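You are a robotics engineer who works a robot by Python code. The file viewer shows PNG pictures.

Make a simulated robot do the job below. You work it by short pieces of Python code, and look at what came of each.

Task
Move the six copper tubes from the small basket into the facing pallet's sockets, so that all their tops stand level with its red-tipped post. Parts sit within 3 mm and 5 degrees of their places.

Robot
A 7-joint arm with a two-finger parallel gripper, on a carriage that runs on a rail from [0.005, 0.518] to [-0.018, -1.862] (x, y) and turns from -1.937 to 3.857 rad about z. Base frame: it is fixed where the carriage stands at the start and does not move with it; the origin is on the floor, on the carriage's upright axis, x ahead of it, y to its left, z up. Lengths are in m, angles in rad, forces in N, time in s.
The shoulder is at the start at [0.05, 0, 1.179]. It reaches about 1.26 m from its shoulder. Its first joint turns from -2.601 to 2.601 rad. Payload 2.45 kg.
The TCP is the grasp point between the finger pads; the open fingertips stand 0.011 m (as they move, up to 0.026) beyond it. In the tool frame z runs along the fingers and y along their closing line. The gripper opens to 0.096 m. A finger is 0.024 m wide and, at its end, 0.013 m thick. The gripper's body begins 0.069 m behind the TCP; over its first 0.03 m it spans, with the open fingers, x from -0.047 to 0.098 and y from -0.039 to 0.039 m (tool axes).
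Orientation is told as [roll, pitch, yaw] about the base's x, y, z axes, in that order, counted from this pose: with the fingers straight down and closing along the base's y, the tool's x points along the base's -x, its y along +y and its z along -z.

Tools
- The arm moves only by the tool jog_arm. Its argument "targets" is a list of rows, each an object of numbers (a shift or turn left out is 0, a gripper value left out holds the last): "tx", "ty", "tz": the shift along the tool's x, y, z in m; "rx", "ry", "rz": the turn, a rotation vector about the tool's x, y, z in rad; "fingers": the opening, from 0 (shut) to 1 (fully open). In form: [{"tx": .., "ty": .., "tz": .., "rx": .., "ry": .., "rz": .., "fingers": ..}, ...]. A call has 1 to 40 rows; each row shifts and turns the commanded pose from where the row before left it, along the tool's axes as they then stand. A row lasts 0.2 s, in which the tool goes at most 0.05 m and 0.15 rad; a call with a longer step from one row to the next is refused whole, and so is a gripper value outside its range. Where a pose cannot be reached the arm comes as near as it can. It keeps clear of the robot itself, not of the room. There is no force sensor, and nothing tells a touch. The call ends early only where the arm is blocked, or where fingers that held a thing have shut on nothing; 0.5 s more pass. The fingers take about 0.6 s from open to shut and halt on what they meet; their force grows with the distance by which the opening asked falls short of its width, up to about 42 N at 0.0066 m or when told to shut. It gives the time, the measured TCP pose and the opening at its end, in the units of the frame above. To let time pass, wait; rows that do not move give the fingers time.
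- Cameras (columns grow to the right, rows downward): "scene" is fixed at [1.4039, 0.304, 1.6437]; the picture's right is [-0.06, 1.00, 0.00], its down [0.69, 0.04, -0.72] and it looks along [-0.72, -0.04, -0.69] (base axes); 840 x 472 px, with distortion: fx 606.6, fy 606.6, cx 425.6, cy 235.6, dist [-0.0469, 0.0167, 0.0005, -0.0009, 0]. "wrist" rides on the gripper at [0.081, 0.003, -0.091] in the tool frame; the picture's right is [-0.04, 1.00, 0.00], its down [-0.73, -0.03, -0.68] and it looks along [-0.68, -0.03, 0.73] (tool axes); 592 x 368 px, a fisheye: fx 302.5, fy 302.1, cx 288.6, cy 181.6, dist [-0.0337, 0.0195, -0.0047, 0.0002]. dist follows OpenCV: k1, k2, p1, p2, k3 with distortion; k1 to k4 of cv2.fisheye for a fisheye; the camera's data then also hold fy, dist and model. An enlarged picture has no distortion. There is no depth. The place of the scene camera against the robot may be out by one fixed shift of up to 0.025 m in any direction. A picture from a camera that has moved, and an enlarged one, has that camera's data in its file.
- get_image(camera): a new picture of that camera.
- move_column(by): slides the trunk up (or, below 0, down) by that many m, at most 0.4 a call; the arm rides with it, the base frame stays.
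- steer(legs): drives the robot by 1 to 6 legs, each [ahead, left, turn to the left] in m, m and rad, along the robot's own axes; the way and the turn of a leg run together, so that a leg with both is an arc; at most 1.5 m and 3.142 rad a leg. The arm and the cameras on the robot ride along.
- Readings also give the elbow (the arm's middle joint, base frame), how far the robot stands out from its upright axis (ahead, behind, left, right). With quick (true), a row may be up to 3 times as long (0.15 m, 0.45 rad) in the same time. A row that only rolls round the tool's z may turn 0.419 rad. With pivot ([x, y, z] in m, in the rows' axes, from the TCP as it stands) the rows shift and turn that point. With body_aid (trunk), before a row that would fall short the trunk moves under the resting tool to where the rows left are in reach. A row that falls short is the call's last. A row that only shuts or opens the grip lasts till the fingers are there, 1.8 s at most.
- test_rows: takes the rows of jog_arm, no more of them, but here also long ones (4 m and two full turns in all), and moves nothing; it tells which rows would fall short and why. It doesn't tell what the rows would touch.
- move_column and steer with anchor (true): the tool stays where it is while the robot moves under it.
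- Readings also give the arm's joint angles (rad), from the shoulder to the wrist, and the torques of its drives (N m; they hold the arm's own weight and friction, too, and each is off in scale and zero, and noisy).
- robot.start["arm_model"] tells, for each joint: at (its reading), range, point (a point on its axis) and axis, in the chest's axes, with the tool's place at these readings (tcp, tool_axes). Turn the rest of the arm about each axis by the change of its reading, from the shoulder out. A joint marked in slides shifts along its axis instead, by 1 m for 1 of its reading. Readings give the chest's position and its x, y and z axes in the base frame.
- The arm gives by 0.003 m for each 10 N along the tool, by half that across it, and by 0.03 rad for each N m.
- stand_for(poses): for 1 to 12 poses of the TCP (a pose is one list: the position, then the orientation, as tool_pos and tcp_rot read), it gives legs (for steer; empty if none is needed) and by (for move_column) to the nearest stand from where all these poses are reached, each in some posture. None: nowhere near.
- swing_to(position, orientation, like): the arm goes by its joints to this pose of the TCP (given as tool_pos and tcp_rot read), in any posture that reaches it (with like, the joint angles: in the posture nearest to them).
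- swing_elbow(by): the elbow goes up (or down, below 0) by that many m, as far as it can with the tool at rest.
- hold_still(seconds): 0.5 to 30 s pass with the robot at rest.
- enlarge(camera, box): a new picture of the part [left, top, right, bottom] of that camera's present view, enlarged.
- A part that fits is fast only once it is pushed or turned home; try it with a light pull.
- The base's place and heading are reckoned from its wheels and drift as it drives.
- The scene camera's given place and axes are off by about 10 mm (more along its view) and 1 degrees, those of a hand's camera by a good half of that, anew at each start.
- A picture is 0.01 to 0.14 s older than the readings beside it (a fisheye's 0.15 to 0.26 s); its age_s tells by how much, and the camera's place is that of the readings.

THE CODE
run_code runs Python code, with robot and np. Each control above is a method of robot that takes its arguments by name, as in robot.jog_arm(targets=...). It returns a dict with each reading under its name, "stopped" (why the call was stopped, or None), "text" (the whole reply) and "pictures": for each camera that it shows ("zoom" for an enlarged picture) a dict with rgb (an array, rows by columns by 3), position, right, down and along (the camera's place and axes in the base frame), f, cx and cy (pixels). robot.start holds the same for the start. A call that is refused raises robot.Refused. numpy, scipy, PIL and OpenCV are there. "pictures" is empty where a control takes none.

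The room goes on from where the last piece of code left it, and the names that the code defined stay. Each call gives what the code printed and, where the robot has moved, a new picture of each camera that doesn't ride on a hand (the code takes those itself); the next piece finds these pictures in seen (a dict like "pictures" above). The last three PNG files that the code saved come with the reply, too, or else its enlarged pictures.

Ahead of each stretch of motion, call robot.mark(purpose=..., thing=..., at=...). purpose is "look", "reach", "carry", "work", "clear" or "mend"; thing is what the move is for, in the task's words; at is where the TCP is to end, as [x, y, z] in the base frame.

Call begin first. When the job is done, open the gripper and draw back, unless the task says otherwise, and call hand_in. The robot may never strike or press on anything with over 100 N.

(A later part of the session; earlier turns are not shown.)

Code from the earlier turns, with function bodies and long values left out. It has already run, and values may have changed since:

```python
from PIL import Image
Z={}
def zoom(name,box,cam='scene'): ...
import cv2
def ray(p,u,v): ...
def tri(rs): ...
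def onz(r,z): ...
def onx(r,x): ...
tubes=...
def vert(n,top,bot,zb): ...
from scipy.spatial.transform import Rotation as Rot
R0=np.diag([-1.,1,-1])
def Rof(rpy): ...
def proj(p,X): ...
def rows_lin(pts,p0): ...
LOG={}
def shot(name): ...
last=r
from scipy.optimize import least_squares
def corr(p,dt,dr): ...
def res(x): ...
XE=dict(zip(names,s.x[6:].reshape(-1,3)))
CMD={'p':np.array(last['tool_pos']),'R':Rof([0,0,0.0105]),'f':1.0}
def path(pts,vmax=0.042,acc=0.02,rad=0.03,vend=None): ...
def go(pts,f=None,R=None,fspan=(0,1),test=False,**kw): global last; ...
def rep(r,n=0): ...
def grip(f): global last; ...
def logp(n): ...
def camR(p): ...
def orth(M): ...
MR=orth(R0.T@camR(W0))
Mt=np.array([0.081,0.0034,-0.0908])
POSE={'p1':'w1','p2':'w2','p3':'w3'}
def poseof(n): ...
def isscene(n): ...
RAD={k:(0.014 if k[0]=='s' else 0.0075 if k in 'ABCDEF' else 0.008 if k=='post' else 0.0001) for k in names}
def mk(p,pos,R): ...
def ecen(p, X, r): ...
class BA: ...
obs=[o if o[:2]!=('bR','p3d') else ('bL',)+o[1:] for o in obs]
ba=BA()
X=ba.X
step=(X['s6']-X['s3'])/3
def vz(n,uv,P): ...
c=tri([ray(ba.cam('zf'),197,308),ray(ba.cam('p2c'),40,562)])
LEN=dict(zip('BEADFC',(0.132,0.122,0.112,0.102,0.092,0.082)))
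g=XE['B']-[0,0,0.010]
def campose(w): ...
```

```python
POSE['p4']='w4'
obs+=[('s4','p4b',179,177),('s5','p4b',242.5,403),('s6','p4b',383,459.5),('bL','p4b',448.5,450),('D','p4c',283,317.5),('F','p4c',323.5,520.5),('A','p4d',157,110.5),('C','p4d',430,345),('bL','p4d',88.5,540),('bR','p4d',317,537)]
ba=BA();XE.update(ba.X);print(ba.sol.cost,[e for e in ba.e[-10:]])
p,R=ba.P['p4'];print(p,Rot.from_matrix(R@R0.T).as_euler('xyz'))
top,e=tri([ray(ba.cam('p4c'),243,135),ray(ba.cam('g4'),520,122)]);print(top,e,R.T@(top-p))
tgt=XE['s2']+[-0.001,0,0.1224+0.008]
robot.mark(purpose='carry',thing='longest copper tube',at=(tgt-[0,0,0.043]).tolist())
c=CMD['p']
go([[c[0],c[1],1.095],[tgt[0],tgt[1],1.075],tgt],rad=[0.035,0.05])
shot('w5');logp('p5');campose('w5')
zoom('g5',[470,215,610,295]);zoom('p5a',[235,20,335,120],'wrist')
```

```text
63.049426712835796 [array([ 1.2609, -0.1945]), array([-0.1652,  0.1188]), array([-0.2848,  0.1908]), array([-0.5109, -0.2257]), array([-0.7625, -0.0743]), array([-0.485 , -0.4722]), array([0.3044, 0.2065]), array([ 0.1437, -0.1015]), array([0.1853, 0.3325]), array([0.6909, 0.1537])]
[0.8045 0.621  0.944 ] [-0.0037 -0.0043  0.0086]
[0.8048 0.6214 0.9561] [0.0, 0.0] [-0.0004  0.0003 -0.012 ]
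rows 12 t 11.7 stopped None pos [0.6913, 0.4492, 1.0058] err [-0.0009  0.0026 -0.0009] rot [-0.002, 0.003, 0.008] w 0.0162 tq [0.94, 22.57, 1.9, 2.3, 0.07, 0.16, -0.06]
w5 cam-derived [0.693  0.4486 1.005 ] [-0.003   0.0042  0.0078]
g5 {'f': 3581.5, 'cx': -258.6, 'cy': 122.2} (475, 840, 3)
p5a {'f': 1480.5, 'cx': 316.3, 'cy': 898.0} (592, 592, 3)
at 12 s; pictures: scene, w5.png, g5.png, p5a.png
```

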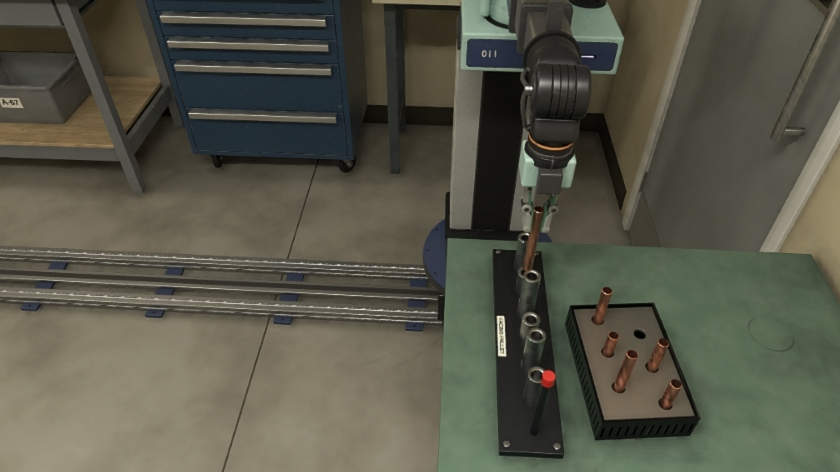

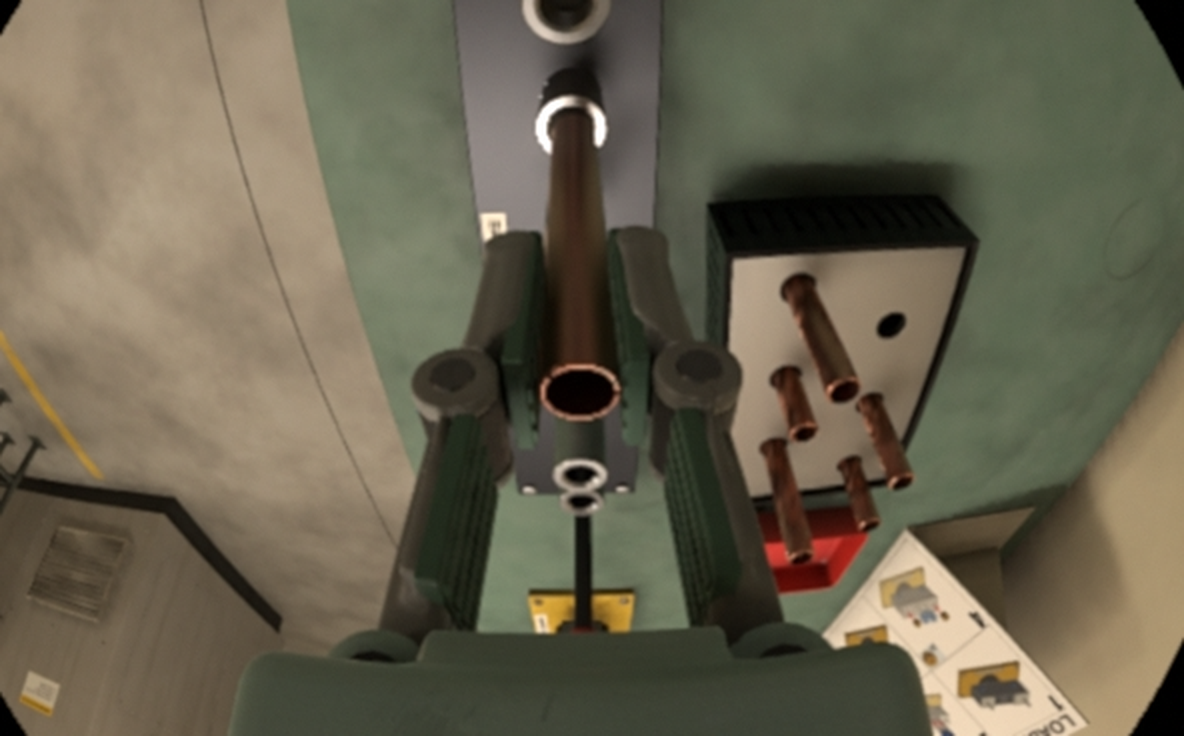

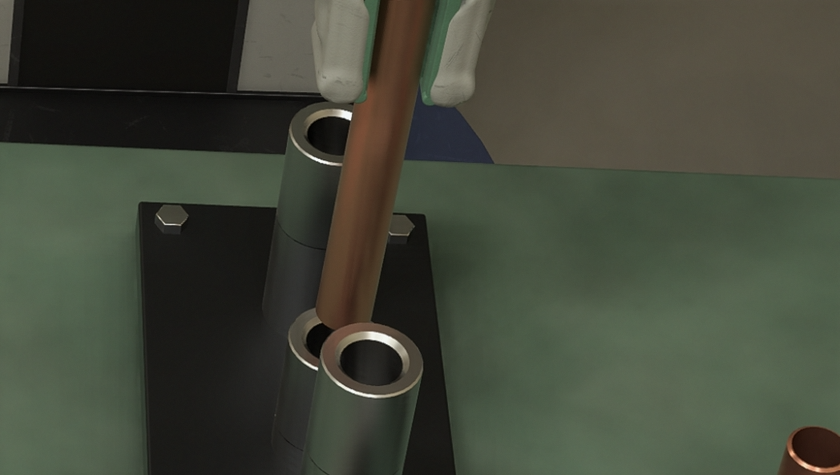

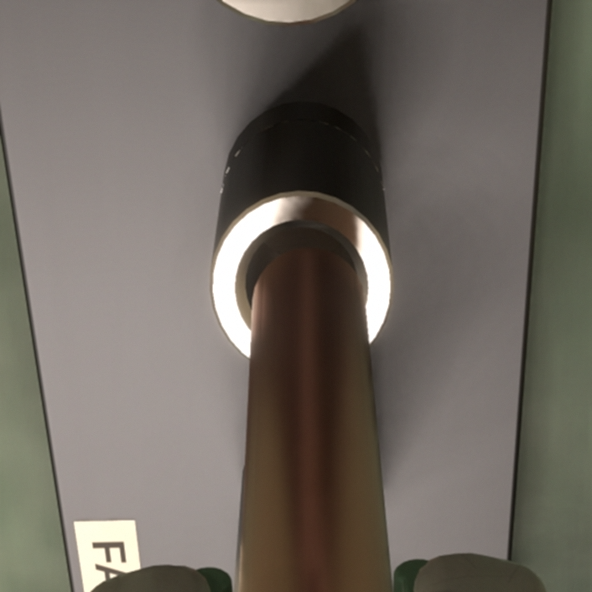

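```python
print(last['text'])
zoom('p5b',[350,160,470,290],'wrist');zoom('p5c',[240,170,340,270],'wrist');zoom('p5d',[235,0,335,60],'wrist')
```

```text
time: 11.7
tool_pos: [0.6913, 0.4492, 1.0058]
tcp_rot: [-0.002, 0.003, 0.008]
width: 0.0162
joint angles: [0.026, 1.639, 0.091, 0.091, -0.002, -1.642, -0.024]
joint torques: [0.94, 22.57, 1.9, 2.3, 0.07, 0.16, -0.06]
elbow: [0.5948, 0.4498, 1.2168]
joints allow a turn about the tool's z of: [2.967, -2.967]
trunk travel left (down, up): [-0.684, 0.026]
robot x, y, heading: [0.0023, 0.4579, 0.01]
stands out: [0.735, 0.267, 0.332, 2.533]
chest position: [0.0047, 0.4594, 1.1788]
chest axes: [[0.9999, 0.0102, 0.0], [-0.0102, 0.9999, 0.0], [0.0, 0.0, 1.0]]
p5b {'f': 1122.0, 'cx': -231.8, 'cy': 95.8} (592, 592, 3)
p5c {'f': 1716.4, 'cx': 287.4, 'cy': 66.9} (592, 592, 3)
p5d {'f': 1530.1, 'cx': 317.7, 'cy': 1162.3} (592, 592, 3)
at 12 s; pictures: p5b.png, p5c.png, p5d.png
```

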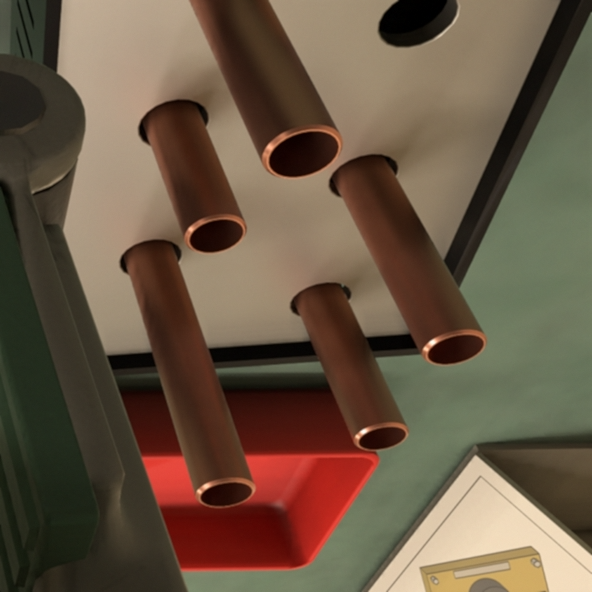

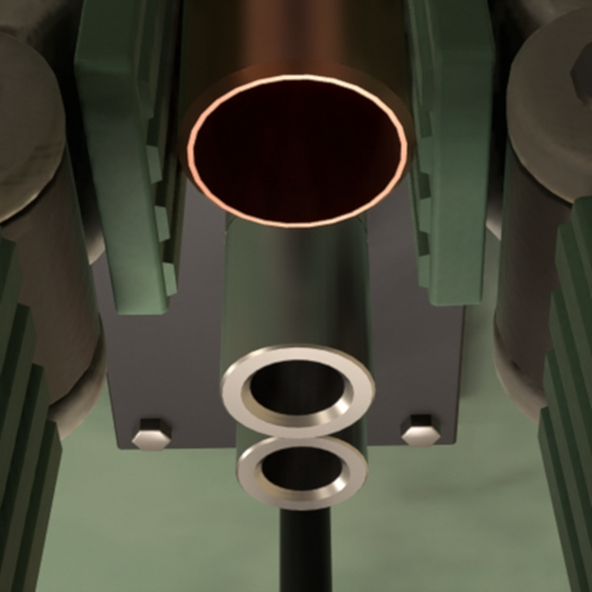

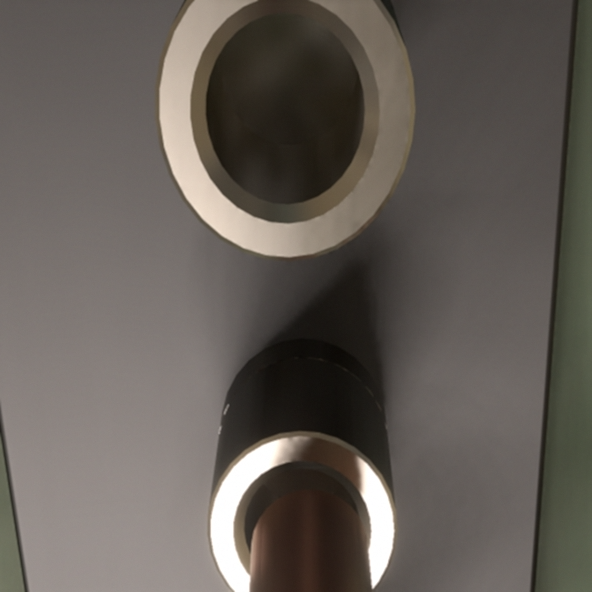

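```python
POSE['p5']='w5'
obs+=[('s1','za',401,56),('s1','g2',187.5,431),('s2','za',400,213),('s1','p5d',285.5,109),('s2','p5a',301.5,283),('s3','g5',371.5,360),
('A','p5b',302.5,153.5),('C','p5b',215.5,234.5),('D','p5b',454.5,348),('E','p5b',225.5,494),('F','p5b',381.5,437),('s5','p5c',298,392.5),('s6','p5c',302.5,471.5),('bL','p5c',150.5,439.5),('bR','p5c',421.5,435.5)]
ba=BA();XE.update(ba.X);print(ba.sol.cost,[e for e in ba.e[-15:]])
for k in ba.names:print(k,XE[k])
def fit_tube(pn,L,tops,edges,bots,rt=0.00795):
    p,R=ba.P[pn]
    def geo(x):
        t=p+R@x[:3];a=R@np.array([x[3],x[4],1.]);a/=np.linalg.norm(a);return t,a,t+a*(L+x[5])
    def f(x):
        t,a,b=geo(x);r=[x[0]/0.003,x[1]/0.0005,(x[2]+0.010)/0.004,x[3]/0.02,x[4]/0.01,x[5]/0.0007]
        for n,u,v in tops:r+=list((ecen(ba.cam(n),t,0.007)-[u,v])/1.5)
        for n,u,v in edges:
            o,d=ray(ba.cam(n),u,v);m=np.cross(d,a);r.append((abs((t-o)@m)/np.linalg.norm(m)-rt)/0.0002)
        for n,u,v in bots:
            o,d=ray(ba.cam(n),u,v);e=[]
            for h,rr in((0,rt-0.0008),(0.0008,rt)):
                c=b-a*h;q=o+d*((c-o)@a)/(d@a);e.append(np.linalg.norm(q-c)-rr)
            r.append(min(e)/(0.0004 if isscene(n) else 0.0002))
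        return np.array(r)
    s=least_squares(f,[0,0,-0.010,0,0,0],x_scale=1e-3,loss='soft_l1');t,a,b=geo(s.x)
    print('tcp',p,Rot.from_matrix(R@R0.T).as_euler('xyz'),'\nin hand',s.x,'\nres',np.round(s.fun,1),'\ntop',t,'bottom',b,'axis',a);return t,a,b
def overlay(n,circles,sc=1):
    im=cv2.resize(Z[n]['rgb'],None,fx=sc,fy=sc,interpolation=cv2.INTER_CUBIC);a=np.linspace(0,2*np.pi,40,endpoint=False)
    for X,r,col in circles:
        for u,v in proj(ba.cam(n),X+r*np.stack([np.cos(a),np.sin(a),0*a],1)):cv2.circle(im,(int(round(u*sc)),int(round(v*sc))),1,col,-1)
    Image.fromarray(im).save(n+'_o.png')
t,a,b=fit_tube('p5',0.132,[('p5c',297,151)],[('p5a',251,320),('p5a',238,580),('p5a',367,310),('p5a',391,570),('g5',317,305),('g5',354,110),('g5',372,315),('g5',413,110)],[('p5a',308,248),('g5',331,328)])
print('offset',b-XE['s2'])
cs=[(XE[k],r,(0,255,0)) for k in('s1','s2','s3') for r in(0.013,0.0097)]+[(b+[0,0,.0008],0.008,(0,255,255))]
overlay('p5a',cs,2);overlay('g5',cs,2);overlay('p5d',cs,1)
```

```text
68.05942990089176 [array([0.2631, 0.8373]), array([-0.225 , -0.6215]), array([0.4311, 0.0521]), array([0.0089, 0.001 ]), array([-0.1678, -0.0202]), array([-0.1801,  0.1598]), array([ 0.1283, -0.2846]), array([0.0076, 0.1792]), array([0.4742, 0.3809]), array([-0.3184, -0.3801]), array([-0.0662,  0.493 ]), array([-0.0486, -1.1905]), array([-0.2184,  0.357 ]), array([0.8477, 0.1017]), array([0.2335, 0.1626])]
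A [0.7804 0.5562 0.936 ]
B [0.805  0.6185 0.9562]
C [0.8422 0.5617 0.9059]
D [0.8666 0.6241 0.9261]
E [0.904  0.5671 0.9461]
F [0.9286 0.6295 0.9162]
bL [0.9836 0.4039 0.8359]
bR [0.9841 0.474  0.8362]
post [0.9622 0.4436 0.9731]
s1 [0.6391 0.4476 0.9066]
s2 [0.6926 0.447  0.8766]
s3 [0.747  0.4463 0.9264]
s4 [0.8011 0.4459 0.8867]
s5 [0.8551 0.4453 0.9168]
s6 [0.9092 0.4447 0.8969]
tcp [0.6916 0.4493 1.0054] [-0.0021  0.0039  0.0085] 
in hand [-0.0001  0.0002 -0.0126 -0.0016 -0.0065  0.    ] 
res [-0.   0.4 -0.7 -0.1 -0.7  0.  -0.4 -0.   1.4  1.  -0.2 -0.2 -1.8 -1.8  0.3 -1.2  0.1 -0.1] 
top [0.6918 0.4495 1.018 ] bottom [0.6915 0.4483 0.886 ] axis [-0.0022 -0.0086 -1.    ]
offset [-0.001   0.0013  0.0094]
at 12 s; pictures: p5a_o.png, g5_o.png, p5d_o.png
```

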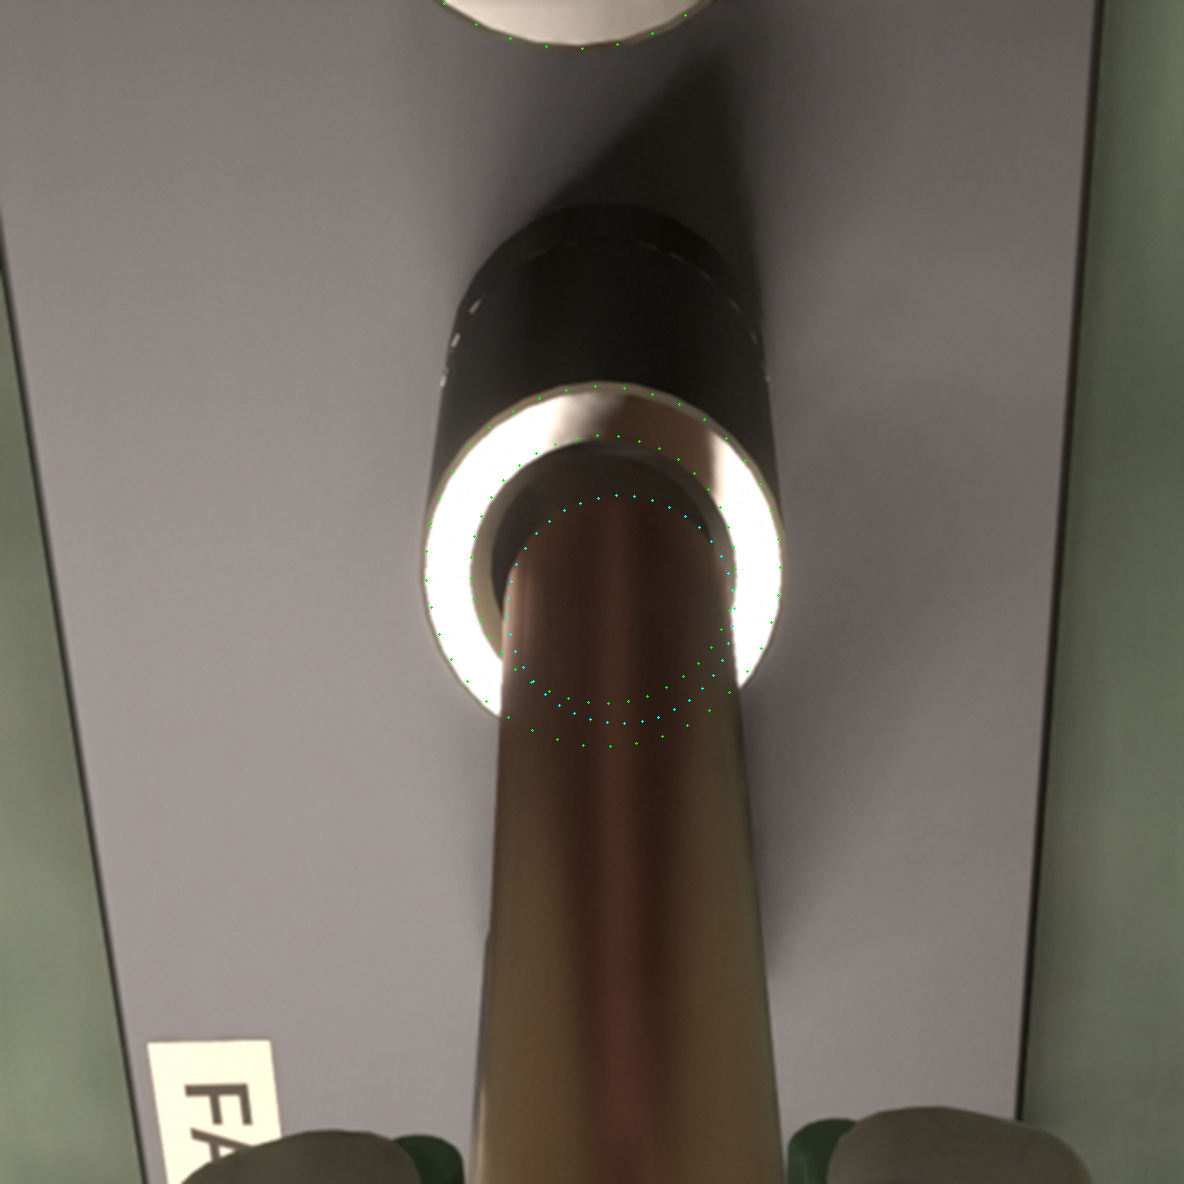

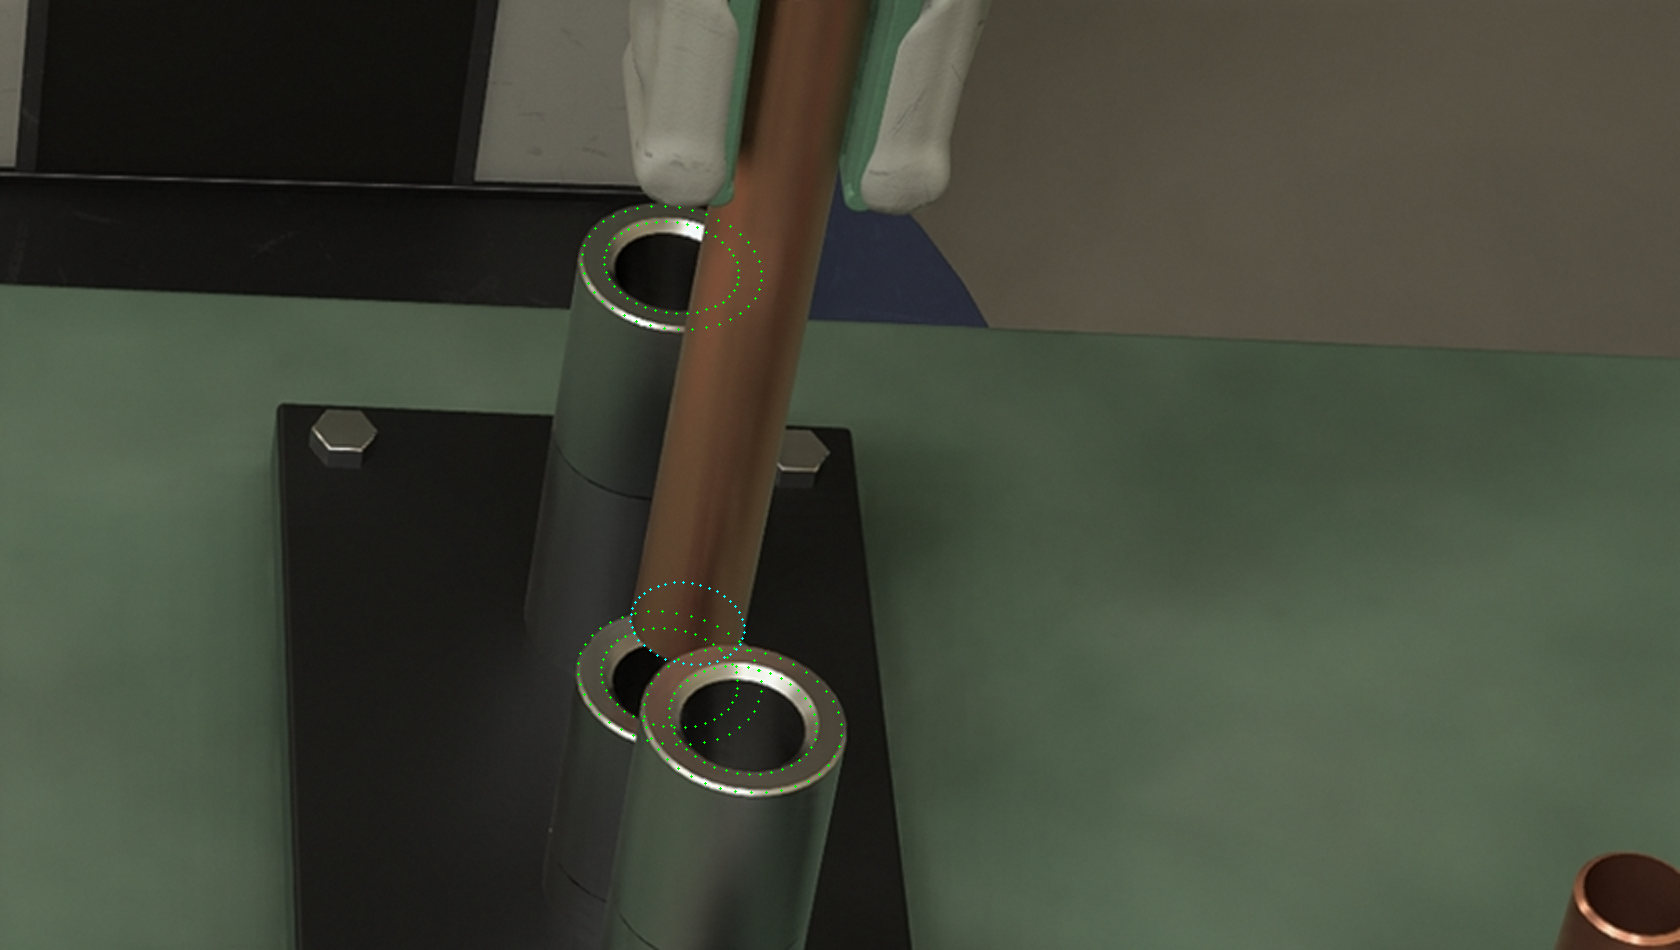

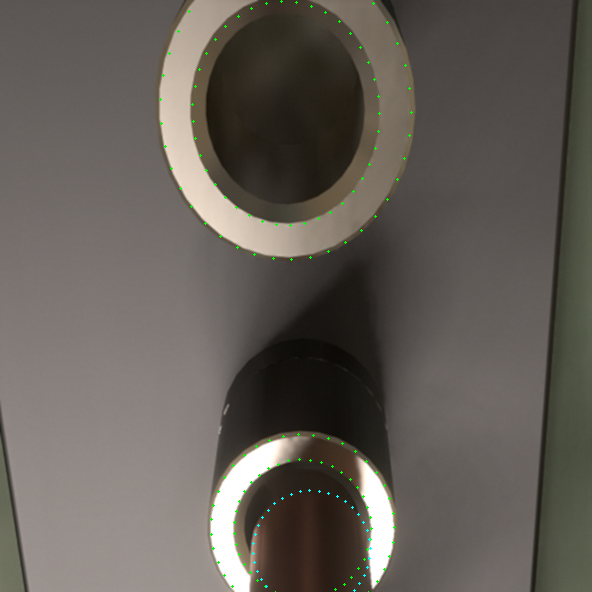

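```python
c=CMD['p'].copy()
go([c+[0.001,-0.0021,-0.006],c+[0.001,-0.0021,-0.0144]],R=Rof([0.006,0,0.0105]),rad=0.002,acc=0.006,vmax=0.005)
shot('w6');logp('p6');campose('w6')
zoom('g6',[470,215,610,295]);zoom('p6a',[235,20,335,120],'wrist');zoom('p6c',[240,170,340,270],'wrist')
```

```text
rows 4 t 12.9 stopped None pos [0.6935, 0.4462, 0.9915] err [ 0.0003  0.0017 -0.0008] rot [0.007, 0.004, 0.008] w 0.0162 tq [0.72, 22.62, 1.2, 1.73, 0.13, 0.17, -0.05]
w6 cam-derived [0.6931 0.4476 0.9918] [0.0091 0.0045 0.0094]
g6 {'f': 3581.5, 'cx': -258.6, 'cy': 122.2} (475, 840, 3)
p6a {'f': 1480.5, 'cx': 316.3, 'cy': 898.0} (592, 592, 3)
p6c {'f': 1716.4, 'cx': 287.4, 'cy': 66.9} (592, 592, 3)
at 13 s; pictures: scene, g6.png, p6a.png, p6c.png
```

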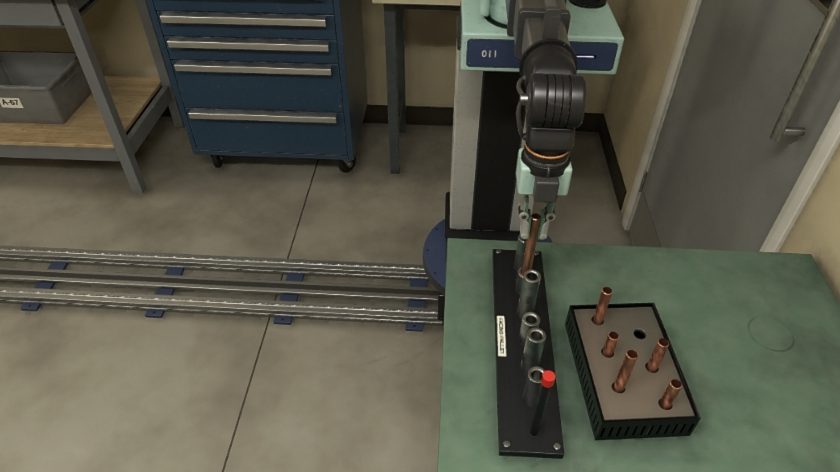

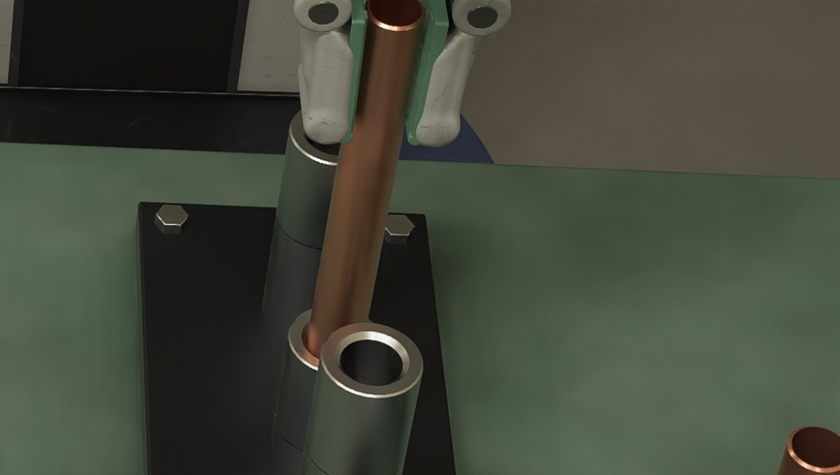

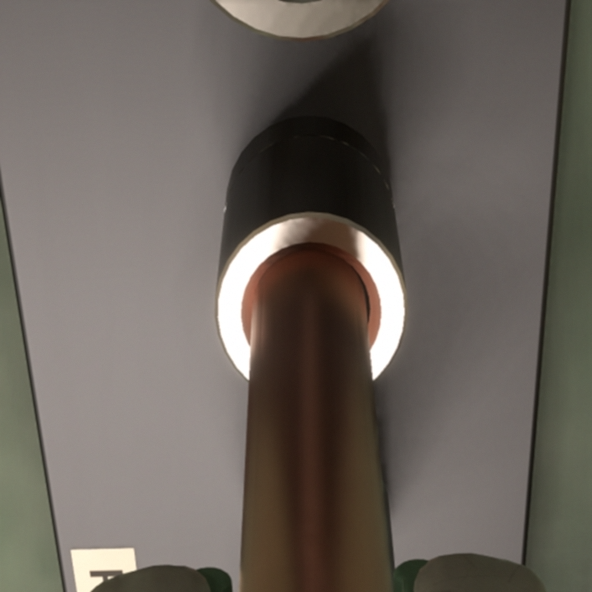

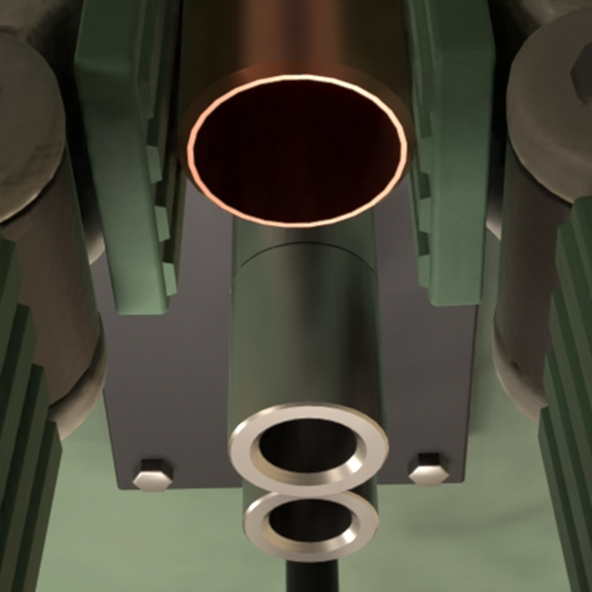

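```python
go([CMD['p']+[-0.0004,0,-0.032]],acc=0.008,vmax=0.012)
shot('w7');logp('p7');campose('w7')
zoom('g7',[470,215,610,295]);zoom('p7a',[235,40,335,140],'wrist');zoom('p7c',[240,170,340,270],'wrist')
```

```text
rows 4 t 14.1 stopped None pos [0.6923, 0.4461, 0.9613] err [-0.0005  0.0016  0.001 ] rot [0.01, -0.001, 0.008] w 0.0162 tq [0.68, 21.22, -1.45, -0.38, -0.32, -0.09, 0.0]
w7 cam-derived [0.693  0.4455 0.9617] [0.0097 0.0002 0.008 ]
g7 {'f': 3581.5, 'cx': -258.6, 'cy': 122.2} (475, 840, 3)
p7a {'f': 1564.4, 'cx': 316.8, 'cy': 808.5} (592, 592, 3)
p7c {'f': 1716.4, 'cx': 287.4, 'cy': 66.9} (592, 592, 3)
at 14 s; pictures: scene, g7.png, p7a.png, p7c.png
```

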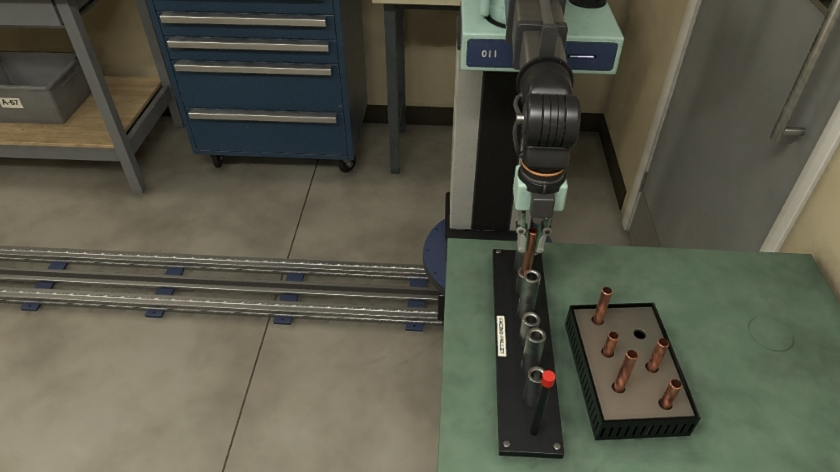

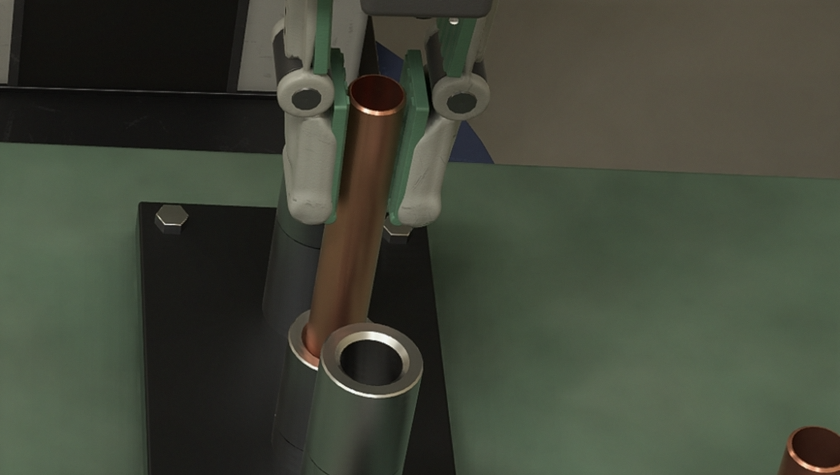

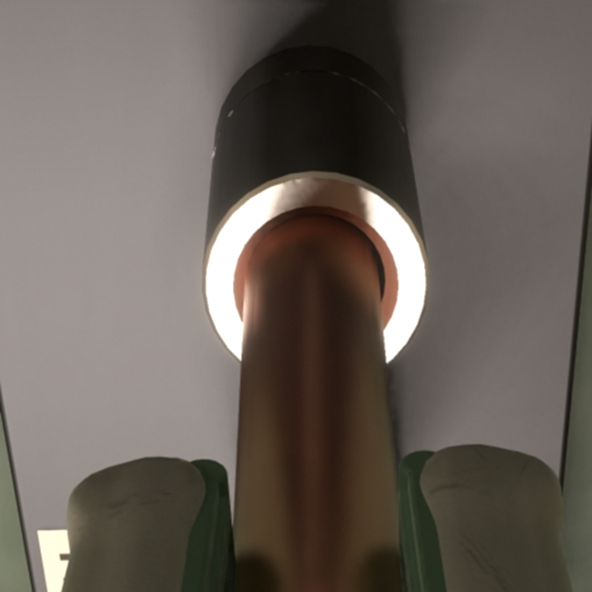

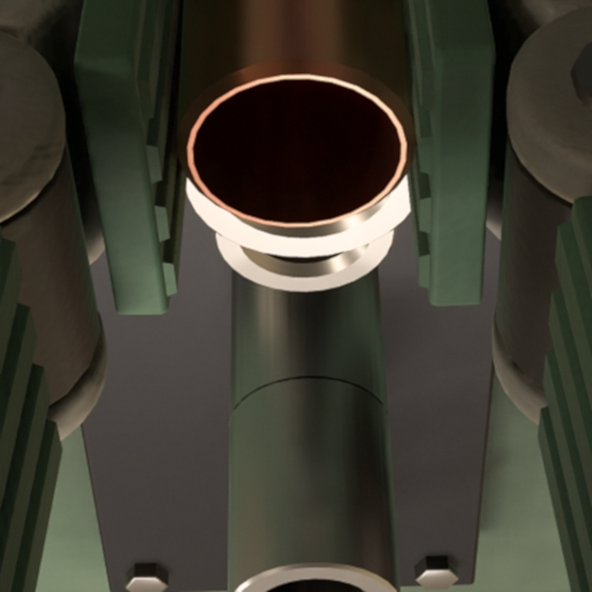

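```python
print('top',vz('g7',(377,95),XE['s2']),'post',XE['post'])
OFF=np.array([-0.0005,0.0013,-0.0003])
def release(thing):
    c=CMD['p'].copy()
    robot.mark(purpose='clear',thing=thing,at=(c+OFF).tolist())
    grip(0.38)
def reach(k,thing,dz=0.010):
    c=CMD['p'].copy();g=XE[k]-[0,0,dz]
    robot.mark(purpose='reach',thing=thing,at=g.tolist())
    g=g-OFF
    go([[c[0],c[1],1.04],[g[0],g[1],1.03],g],rad=[0.035,0.04],R=Rof([0.004,0,0.0105]),acc=0.017)
release('longest copper tube')
reach('E','second-longest copper tube')
shot('w8');logp('p8');campose('w8')
zoom('g8s',[470,215,610,295]);zoom('g8',[560,325,700,405]);zoom('p8a',[210,70,370,230],'wrist')
```

```text
top (array([0.6925, 0.4468, 0.9714]), [0.0003, 0.0003]) post [0.9622 0.4436 0.9731]
rows 1 t 14.8 stopped None pos [0.6928, 0.445, 0.9616] err [-0.      0.0005  0.0013] rot [0.01, -0.001, 0.008] w 0.0363 tq [0.02, 22.76, -0.4, 0.52, -0.03, 0.02, 0.02]
rows 12 t 17.8 stopped None pos [0.9045, 0.5677, 0.9364] err [-0.      0.0019 -0.    ] rot [0.002, 0.002, 0.009] w 0.0363 tq [0.08, 30.09, -1.79, -0.15, -0.03, -0.01, 0.02]
w8 cam-derived [0.9053 0.568  0.9357] [0.0007 0.0018 0.0087]
g8s {'f': 3581.5, 'cx': -258.6, 'cy': 122.2} (475, 840, 3)
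g8 {'f': 3519.3, 'cx': -778.2, 'cy': -520.6} (475, 840, 3)
p8a {'f': 1033.6, 'cx': 290.3, 'cy': 416.8} (592, 592, 3)
at 18 s; pictures: scene, g8s.png, g8.png, p8a.png
```

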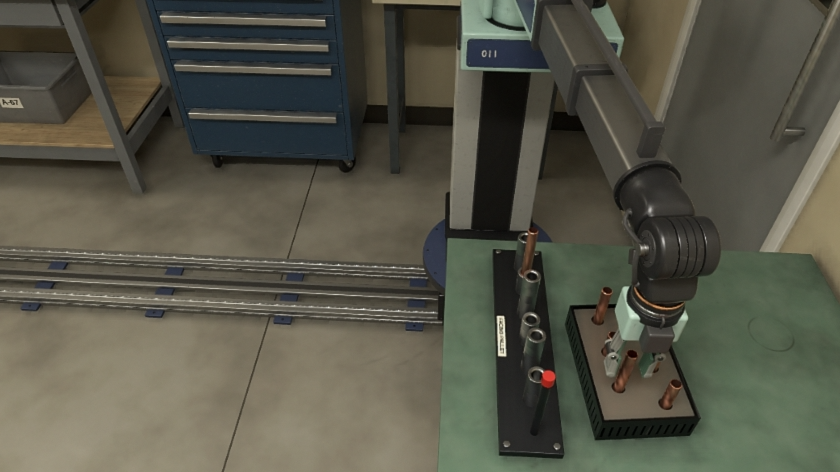

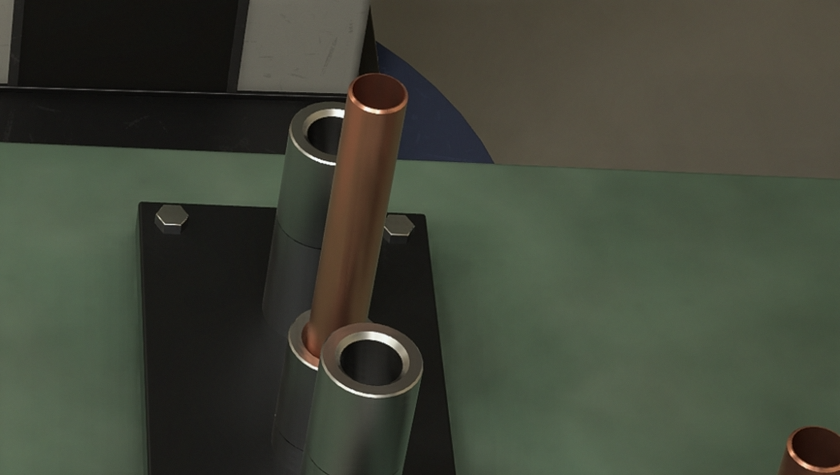

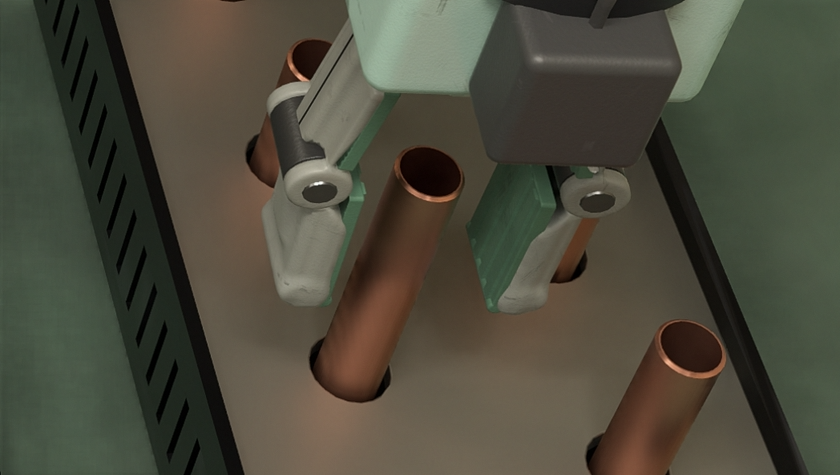

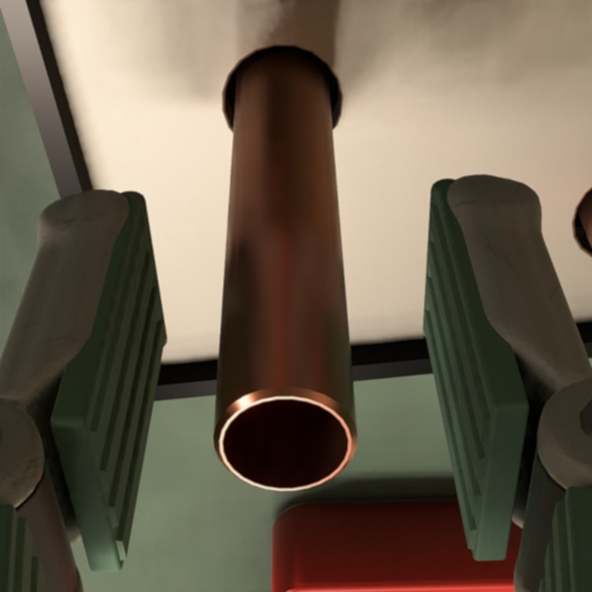

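```python
def carry(k,s,thing,dz=0.010,zc=1.065,off=(-0.0004,0.002,-0.0003)):
    c=CMD['p'].copy()
    tgt=XE[s]+[0,0,LEN[k]-dz+0.007]
    robot.mark(purpose='carry',thing=thing,at=(tgt-[0,0,0.042]).tolist())
    tgt=tgt-off
    go([[c[0],c[1],zc],[tgt[0],tgt[1],zc-0.005],tgt],rad=[0.04,0.04],acc=0.017)
def look(i,s):
    shot(f'w{i}');logp(f'p{i}');campose(f'w{i}')
    u,v=proj(corr(robot.start['pictures']['scene'],ba.x[:3],ba.x[3:6]),XE[s])[0];u=int(u);v=int(v)
    zoom(f'g{i}',[u-65,v-62,u+75,v+18]);zoom(f'p{i}a',[235,25,335,125],'wrist');zoom(f'p{i}c',[225,165,355,295],'wrist')
grip(0.0)
carry('E','s4','second-longest copper tube')
look(9,'s4')
```

```text
rows 1 t 18.6 stopped None pos [0.9044, 0.5675, 0.9364] err [-0.0001  0.0017 -0.    ] rot [0.0, 0.002, 0.009] w 0.016 tq [0.3, 30.33, -1.89, -0.37, 0.11, 0.11, -0.04]
rows 10 t 21.1 stopped None pos [0.8015, 0.4449, 1.0062] err [0.     0.001  0.0002] rot [0.003, 0.0, 0.009] w 0.016 tq [0.51, 26.65, 1.32, 1.8, 0.08, 0.18, -0.02]
w9 cam-derived [0.8013 0.4457 1.0061] [ 0.0033 -0.0022  0.008 ]
g9 {'f': 3574.2, 'cx': -233.7, 'cy': -120.2} (475, 840, 3)
p9a {'f': 1504.1, 'cx': 316.3, 'cy': 877.4} (592, 592, 3)
p9c {'f': 1282.7, 'cx': 289.2, 'cy': 72.9} (592, 592, 3)
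at 21 s; pictures: scene, g9.png, p9a.png, p9c.png
```

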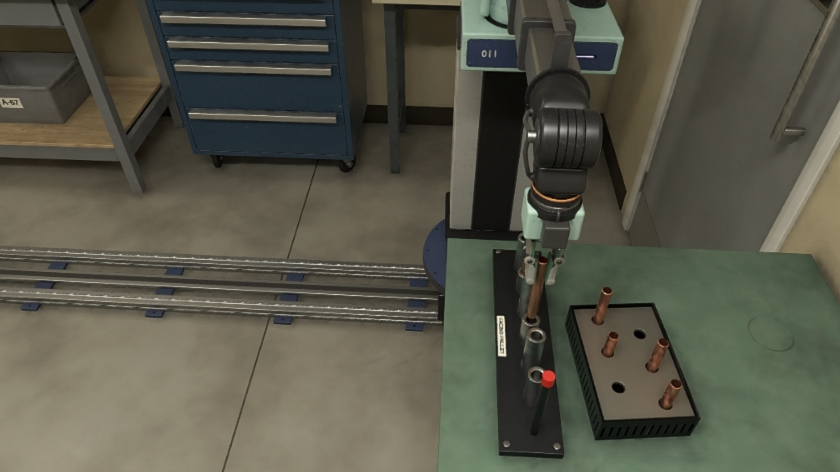

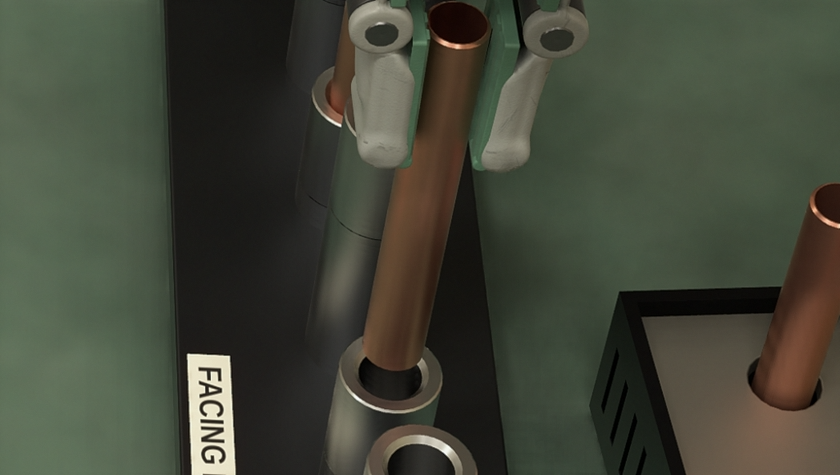

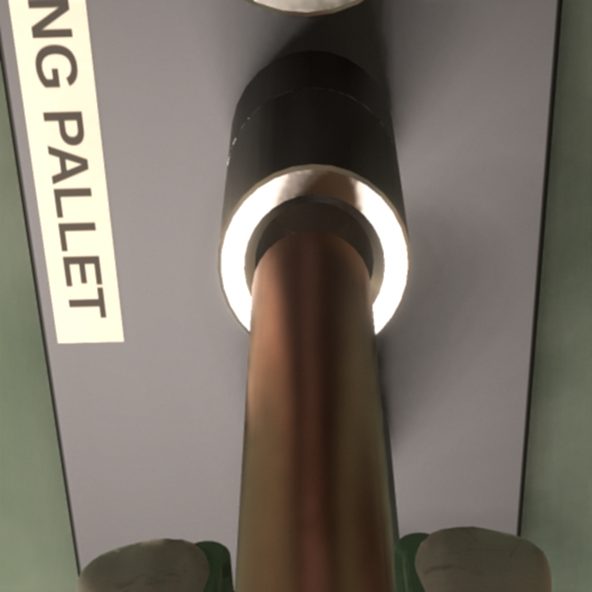

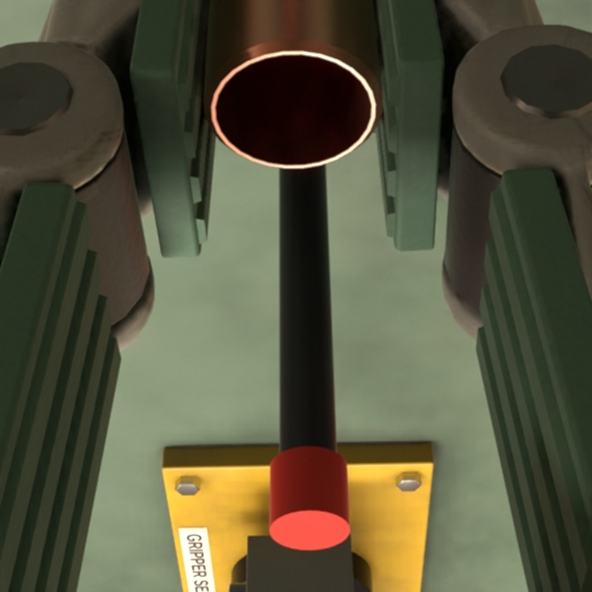

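```python
POSE['p9']='w9'
obs+=[('s4','p9a',314.5,260),('post','p9c',310,530)]
ba=BA();XE.update(ba.X);print(ba.sol.cost,ba.e[-2:])
t,a,b=fit_tube('p9',0.122,[('p9c',293.5,109),('g9',458,23)],[('p9a',250,320),('p9a',236,580),('p9a',374,320),('p9a',396,570),('g9',364,338),('g9',396,175),('g9',425,345),('g9',461,175)],[('p9a',312,232),('g9',395,370)])
print('offset',b-XE['s4'])
```

```text
69.04186950626377 [array([0.4827, 0.2255]), array([-0.408 ,  0.0247])]
tcp [0.8016 0.4452 1.0062] [ 0.0035 -0.0017  0.0081] 
in hand [ 0.0012  0.     -0.0106 -0.0016 -0.003  -0.0009] 
res [ 0.4  0.  -0.2 -0.1 -0.3 -1.3 -0.3  0.1  1.1 -0.2  0.6 -0.2 -0.1  0.  -1.2 -1.3 -0.4 -1.  -0.2 -0.4] 
top [0.8004 0.4452 1.0169] bottom [0.8008 0.4453 0.8958] axis [ 0.0033  0.0005 -1.    ]
offset [-0.0001 -0.0005  0.0093]
at 21 s; pictures: none, as the robot has not moved
```

```python
def insert(i,s,t,b):
    d=XE[s]-b;c=CMD['p'].copy();dz=t[2]-0.9725
    go([c+[d[0],d[1],-0.006],c+[d[0],d[1],-dz]],rad=0.002,acc=0.005,vmax=0.011)
    shot(f'w{i}');logp(f'p{i}')
    u,v=proj(corr(robot.start['pictures']['scene'],ba.x[:3],ba.x[3:6]),XE[s])[0];u=int(u);v=int(v)
    zoom(f'g{i}',[u-65,v-62,u+75,v+18]);zoom(f'p{i}c',[225,165,355,295],'wrist')
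    print('expected top px',ecen(ba.cam(f'g{i}'),np.r_[XE[s][:2],XE['post'][2]],0.007))
insert(10,'s4',t,b)
```

```text
rows 6 t 22.6 stopped None pos [0.8015, 0.4454, 0.963] err [-0.0001  0.0011  0.0014] rot [0.002, -0.003, 0.007] w 0.016 tq [0.59, 24.46, -1.44, -0.43, -0.1, -0.16, -0.01]
g10 {'f': 3574.2, 'cx': -233.7, 'cy': -120.2} (475, 840, 3)
p10c {'f': 1282.7, 'cx': 289.2, 'cy': 72.9} (592, 592, 3)
expected top px [436.1179 149.3649]
at 23 s; pictures: scene, w10.png, g10.png, p10c.png
```

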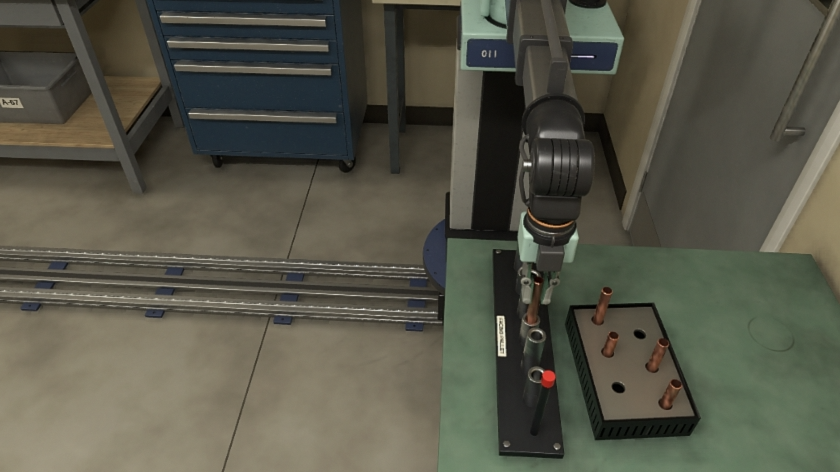

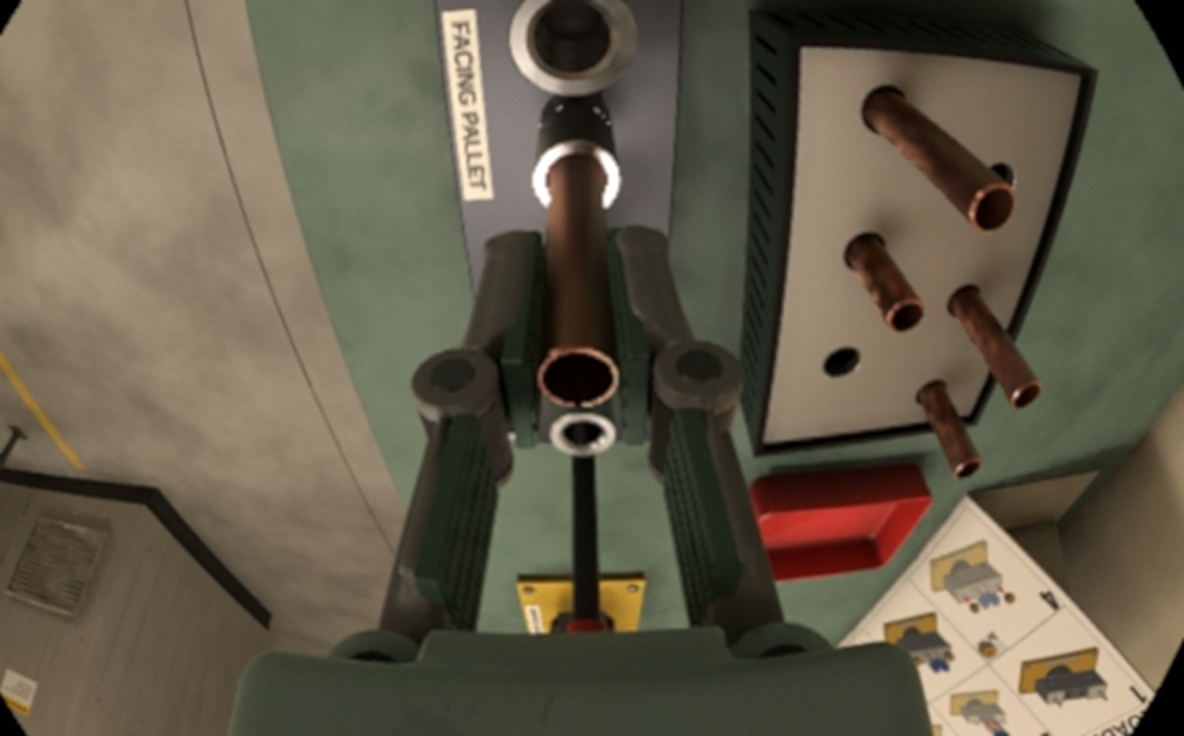

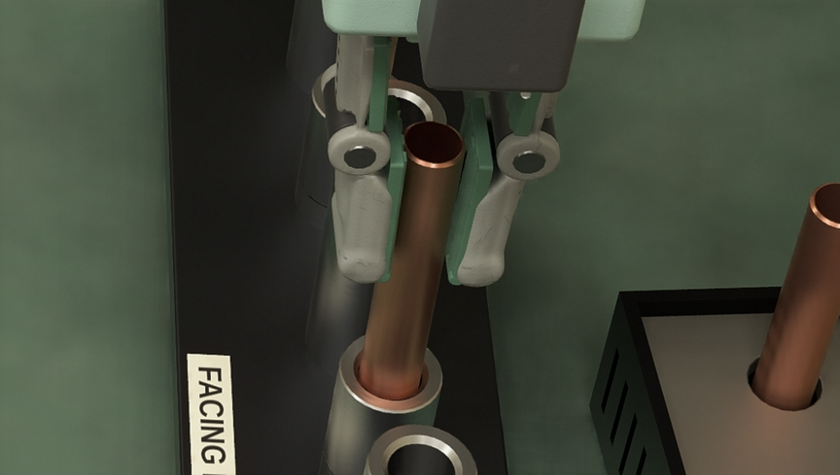

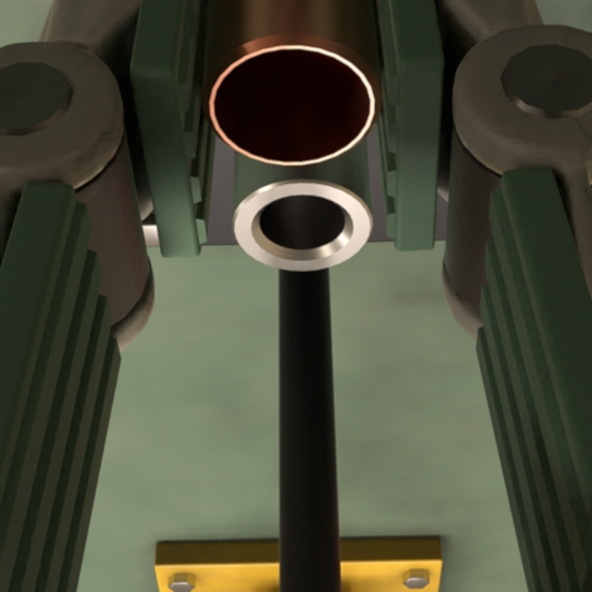

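```python
OFF=np.array([0.0003,0.0016,0.0])
release('second-longest copper tube')
reach('A','third-longest copper tube')
shot('w11');logp('p11')
zoom('g11s',[455,220,615,330]);zoom('g11',[540,260,680,340]);zoom('p11a',[210,70,370,230],'wrist')
for s_ in('s2','s4'):print(ecen(ba.cam('g11s'),np.r_[XE[s_][:2],XE['post'][2]],0.007))
```

```text
rows 1 t 23.6 stopped None pos [0.8018, 0.4446, 0.962] err [0.0002 0.0003 0.0004] rot [0.002, -0.003, 0.007] w 0.0364 tq [0.49, 26.51, -0.48, 0.51, 0.05, 0.05, -0.03]
rows 9 t 25.9 stopped None pos [0.7784, 0.5591, 0.9266] err [-0.0016  0.0045  0.0007] rot [0.002, -0.001, 0.007] w 0.0364 tq [0.44, 25.66, -2.31, -0.71, 0.08, 0.17, -0.04]
g11s {'f': 2602.3, 'cx': -51.9, 'cy': 67.3} (475, 840, 3)
g11 {'f': 3559.3, 'cx': -670.3, 'cy': -143.7} (475, 840, 3)
p11a {'f': 1033.6, 'cx': 290.3, 'cy': 416.8} (592, 592, 3)
[411.9686  44.8471]
[435.7804 263.5646]
at 26 s; pictures: scene, g11s.png, g11.png, p11a.png
```

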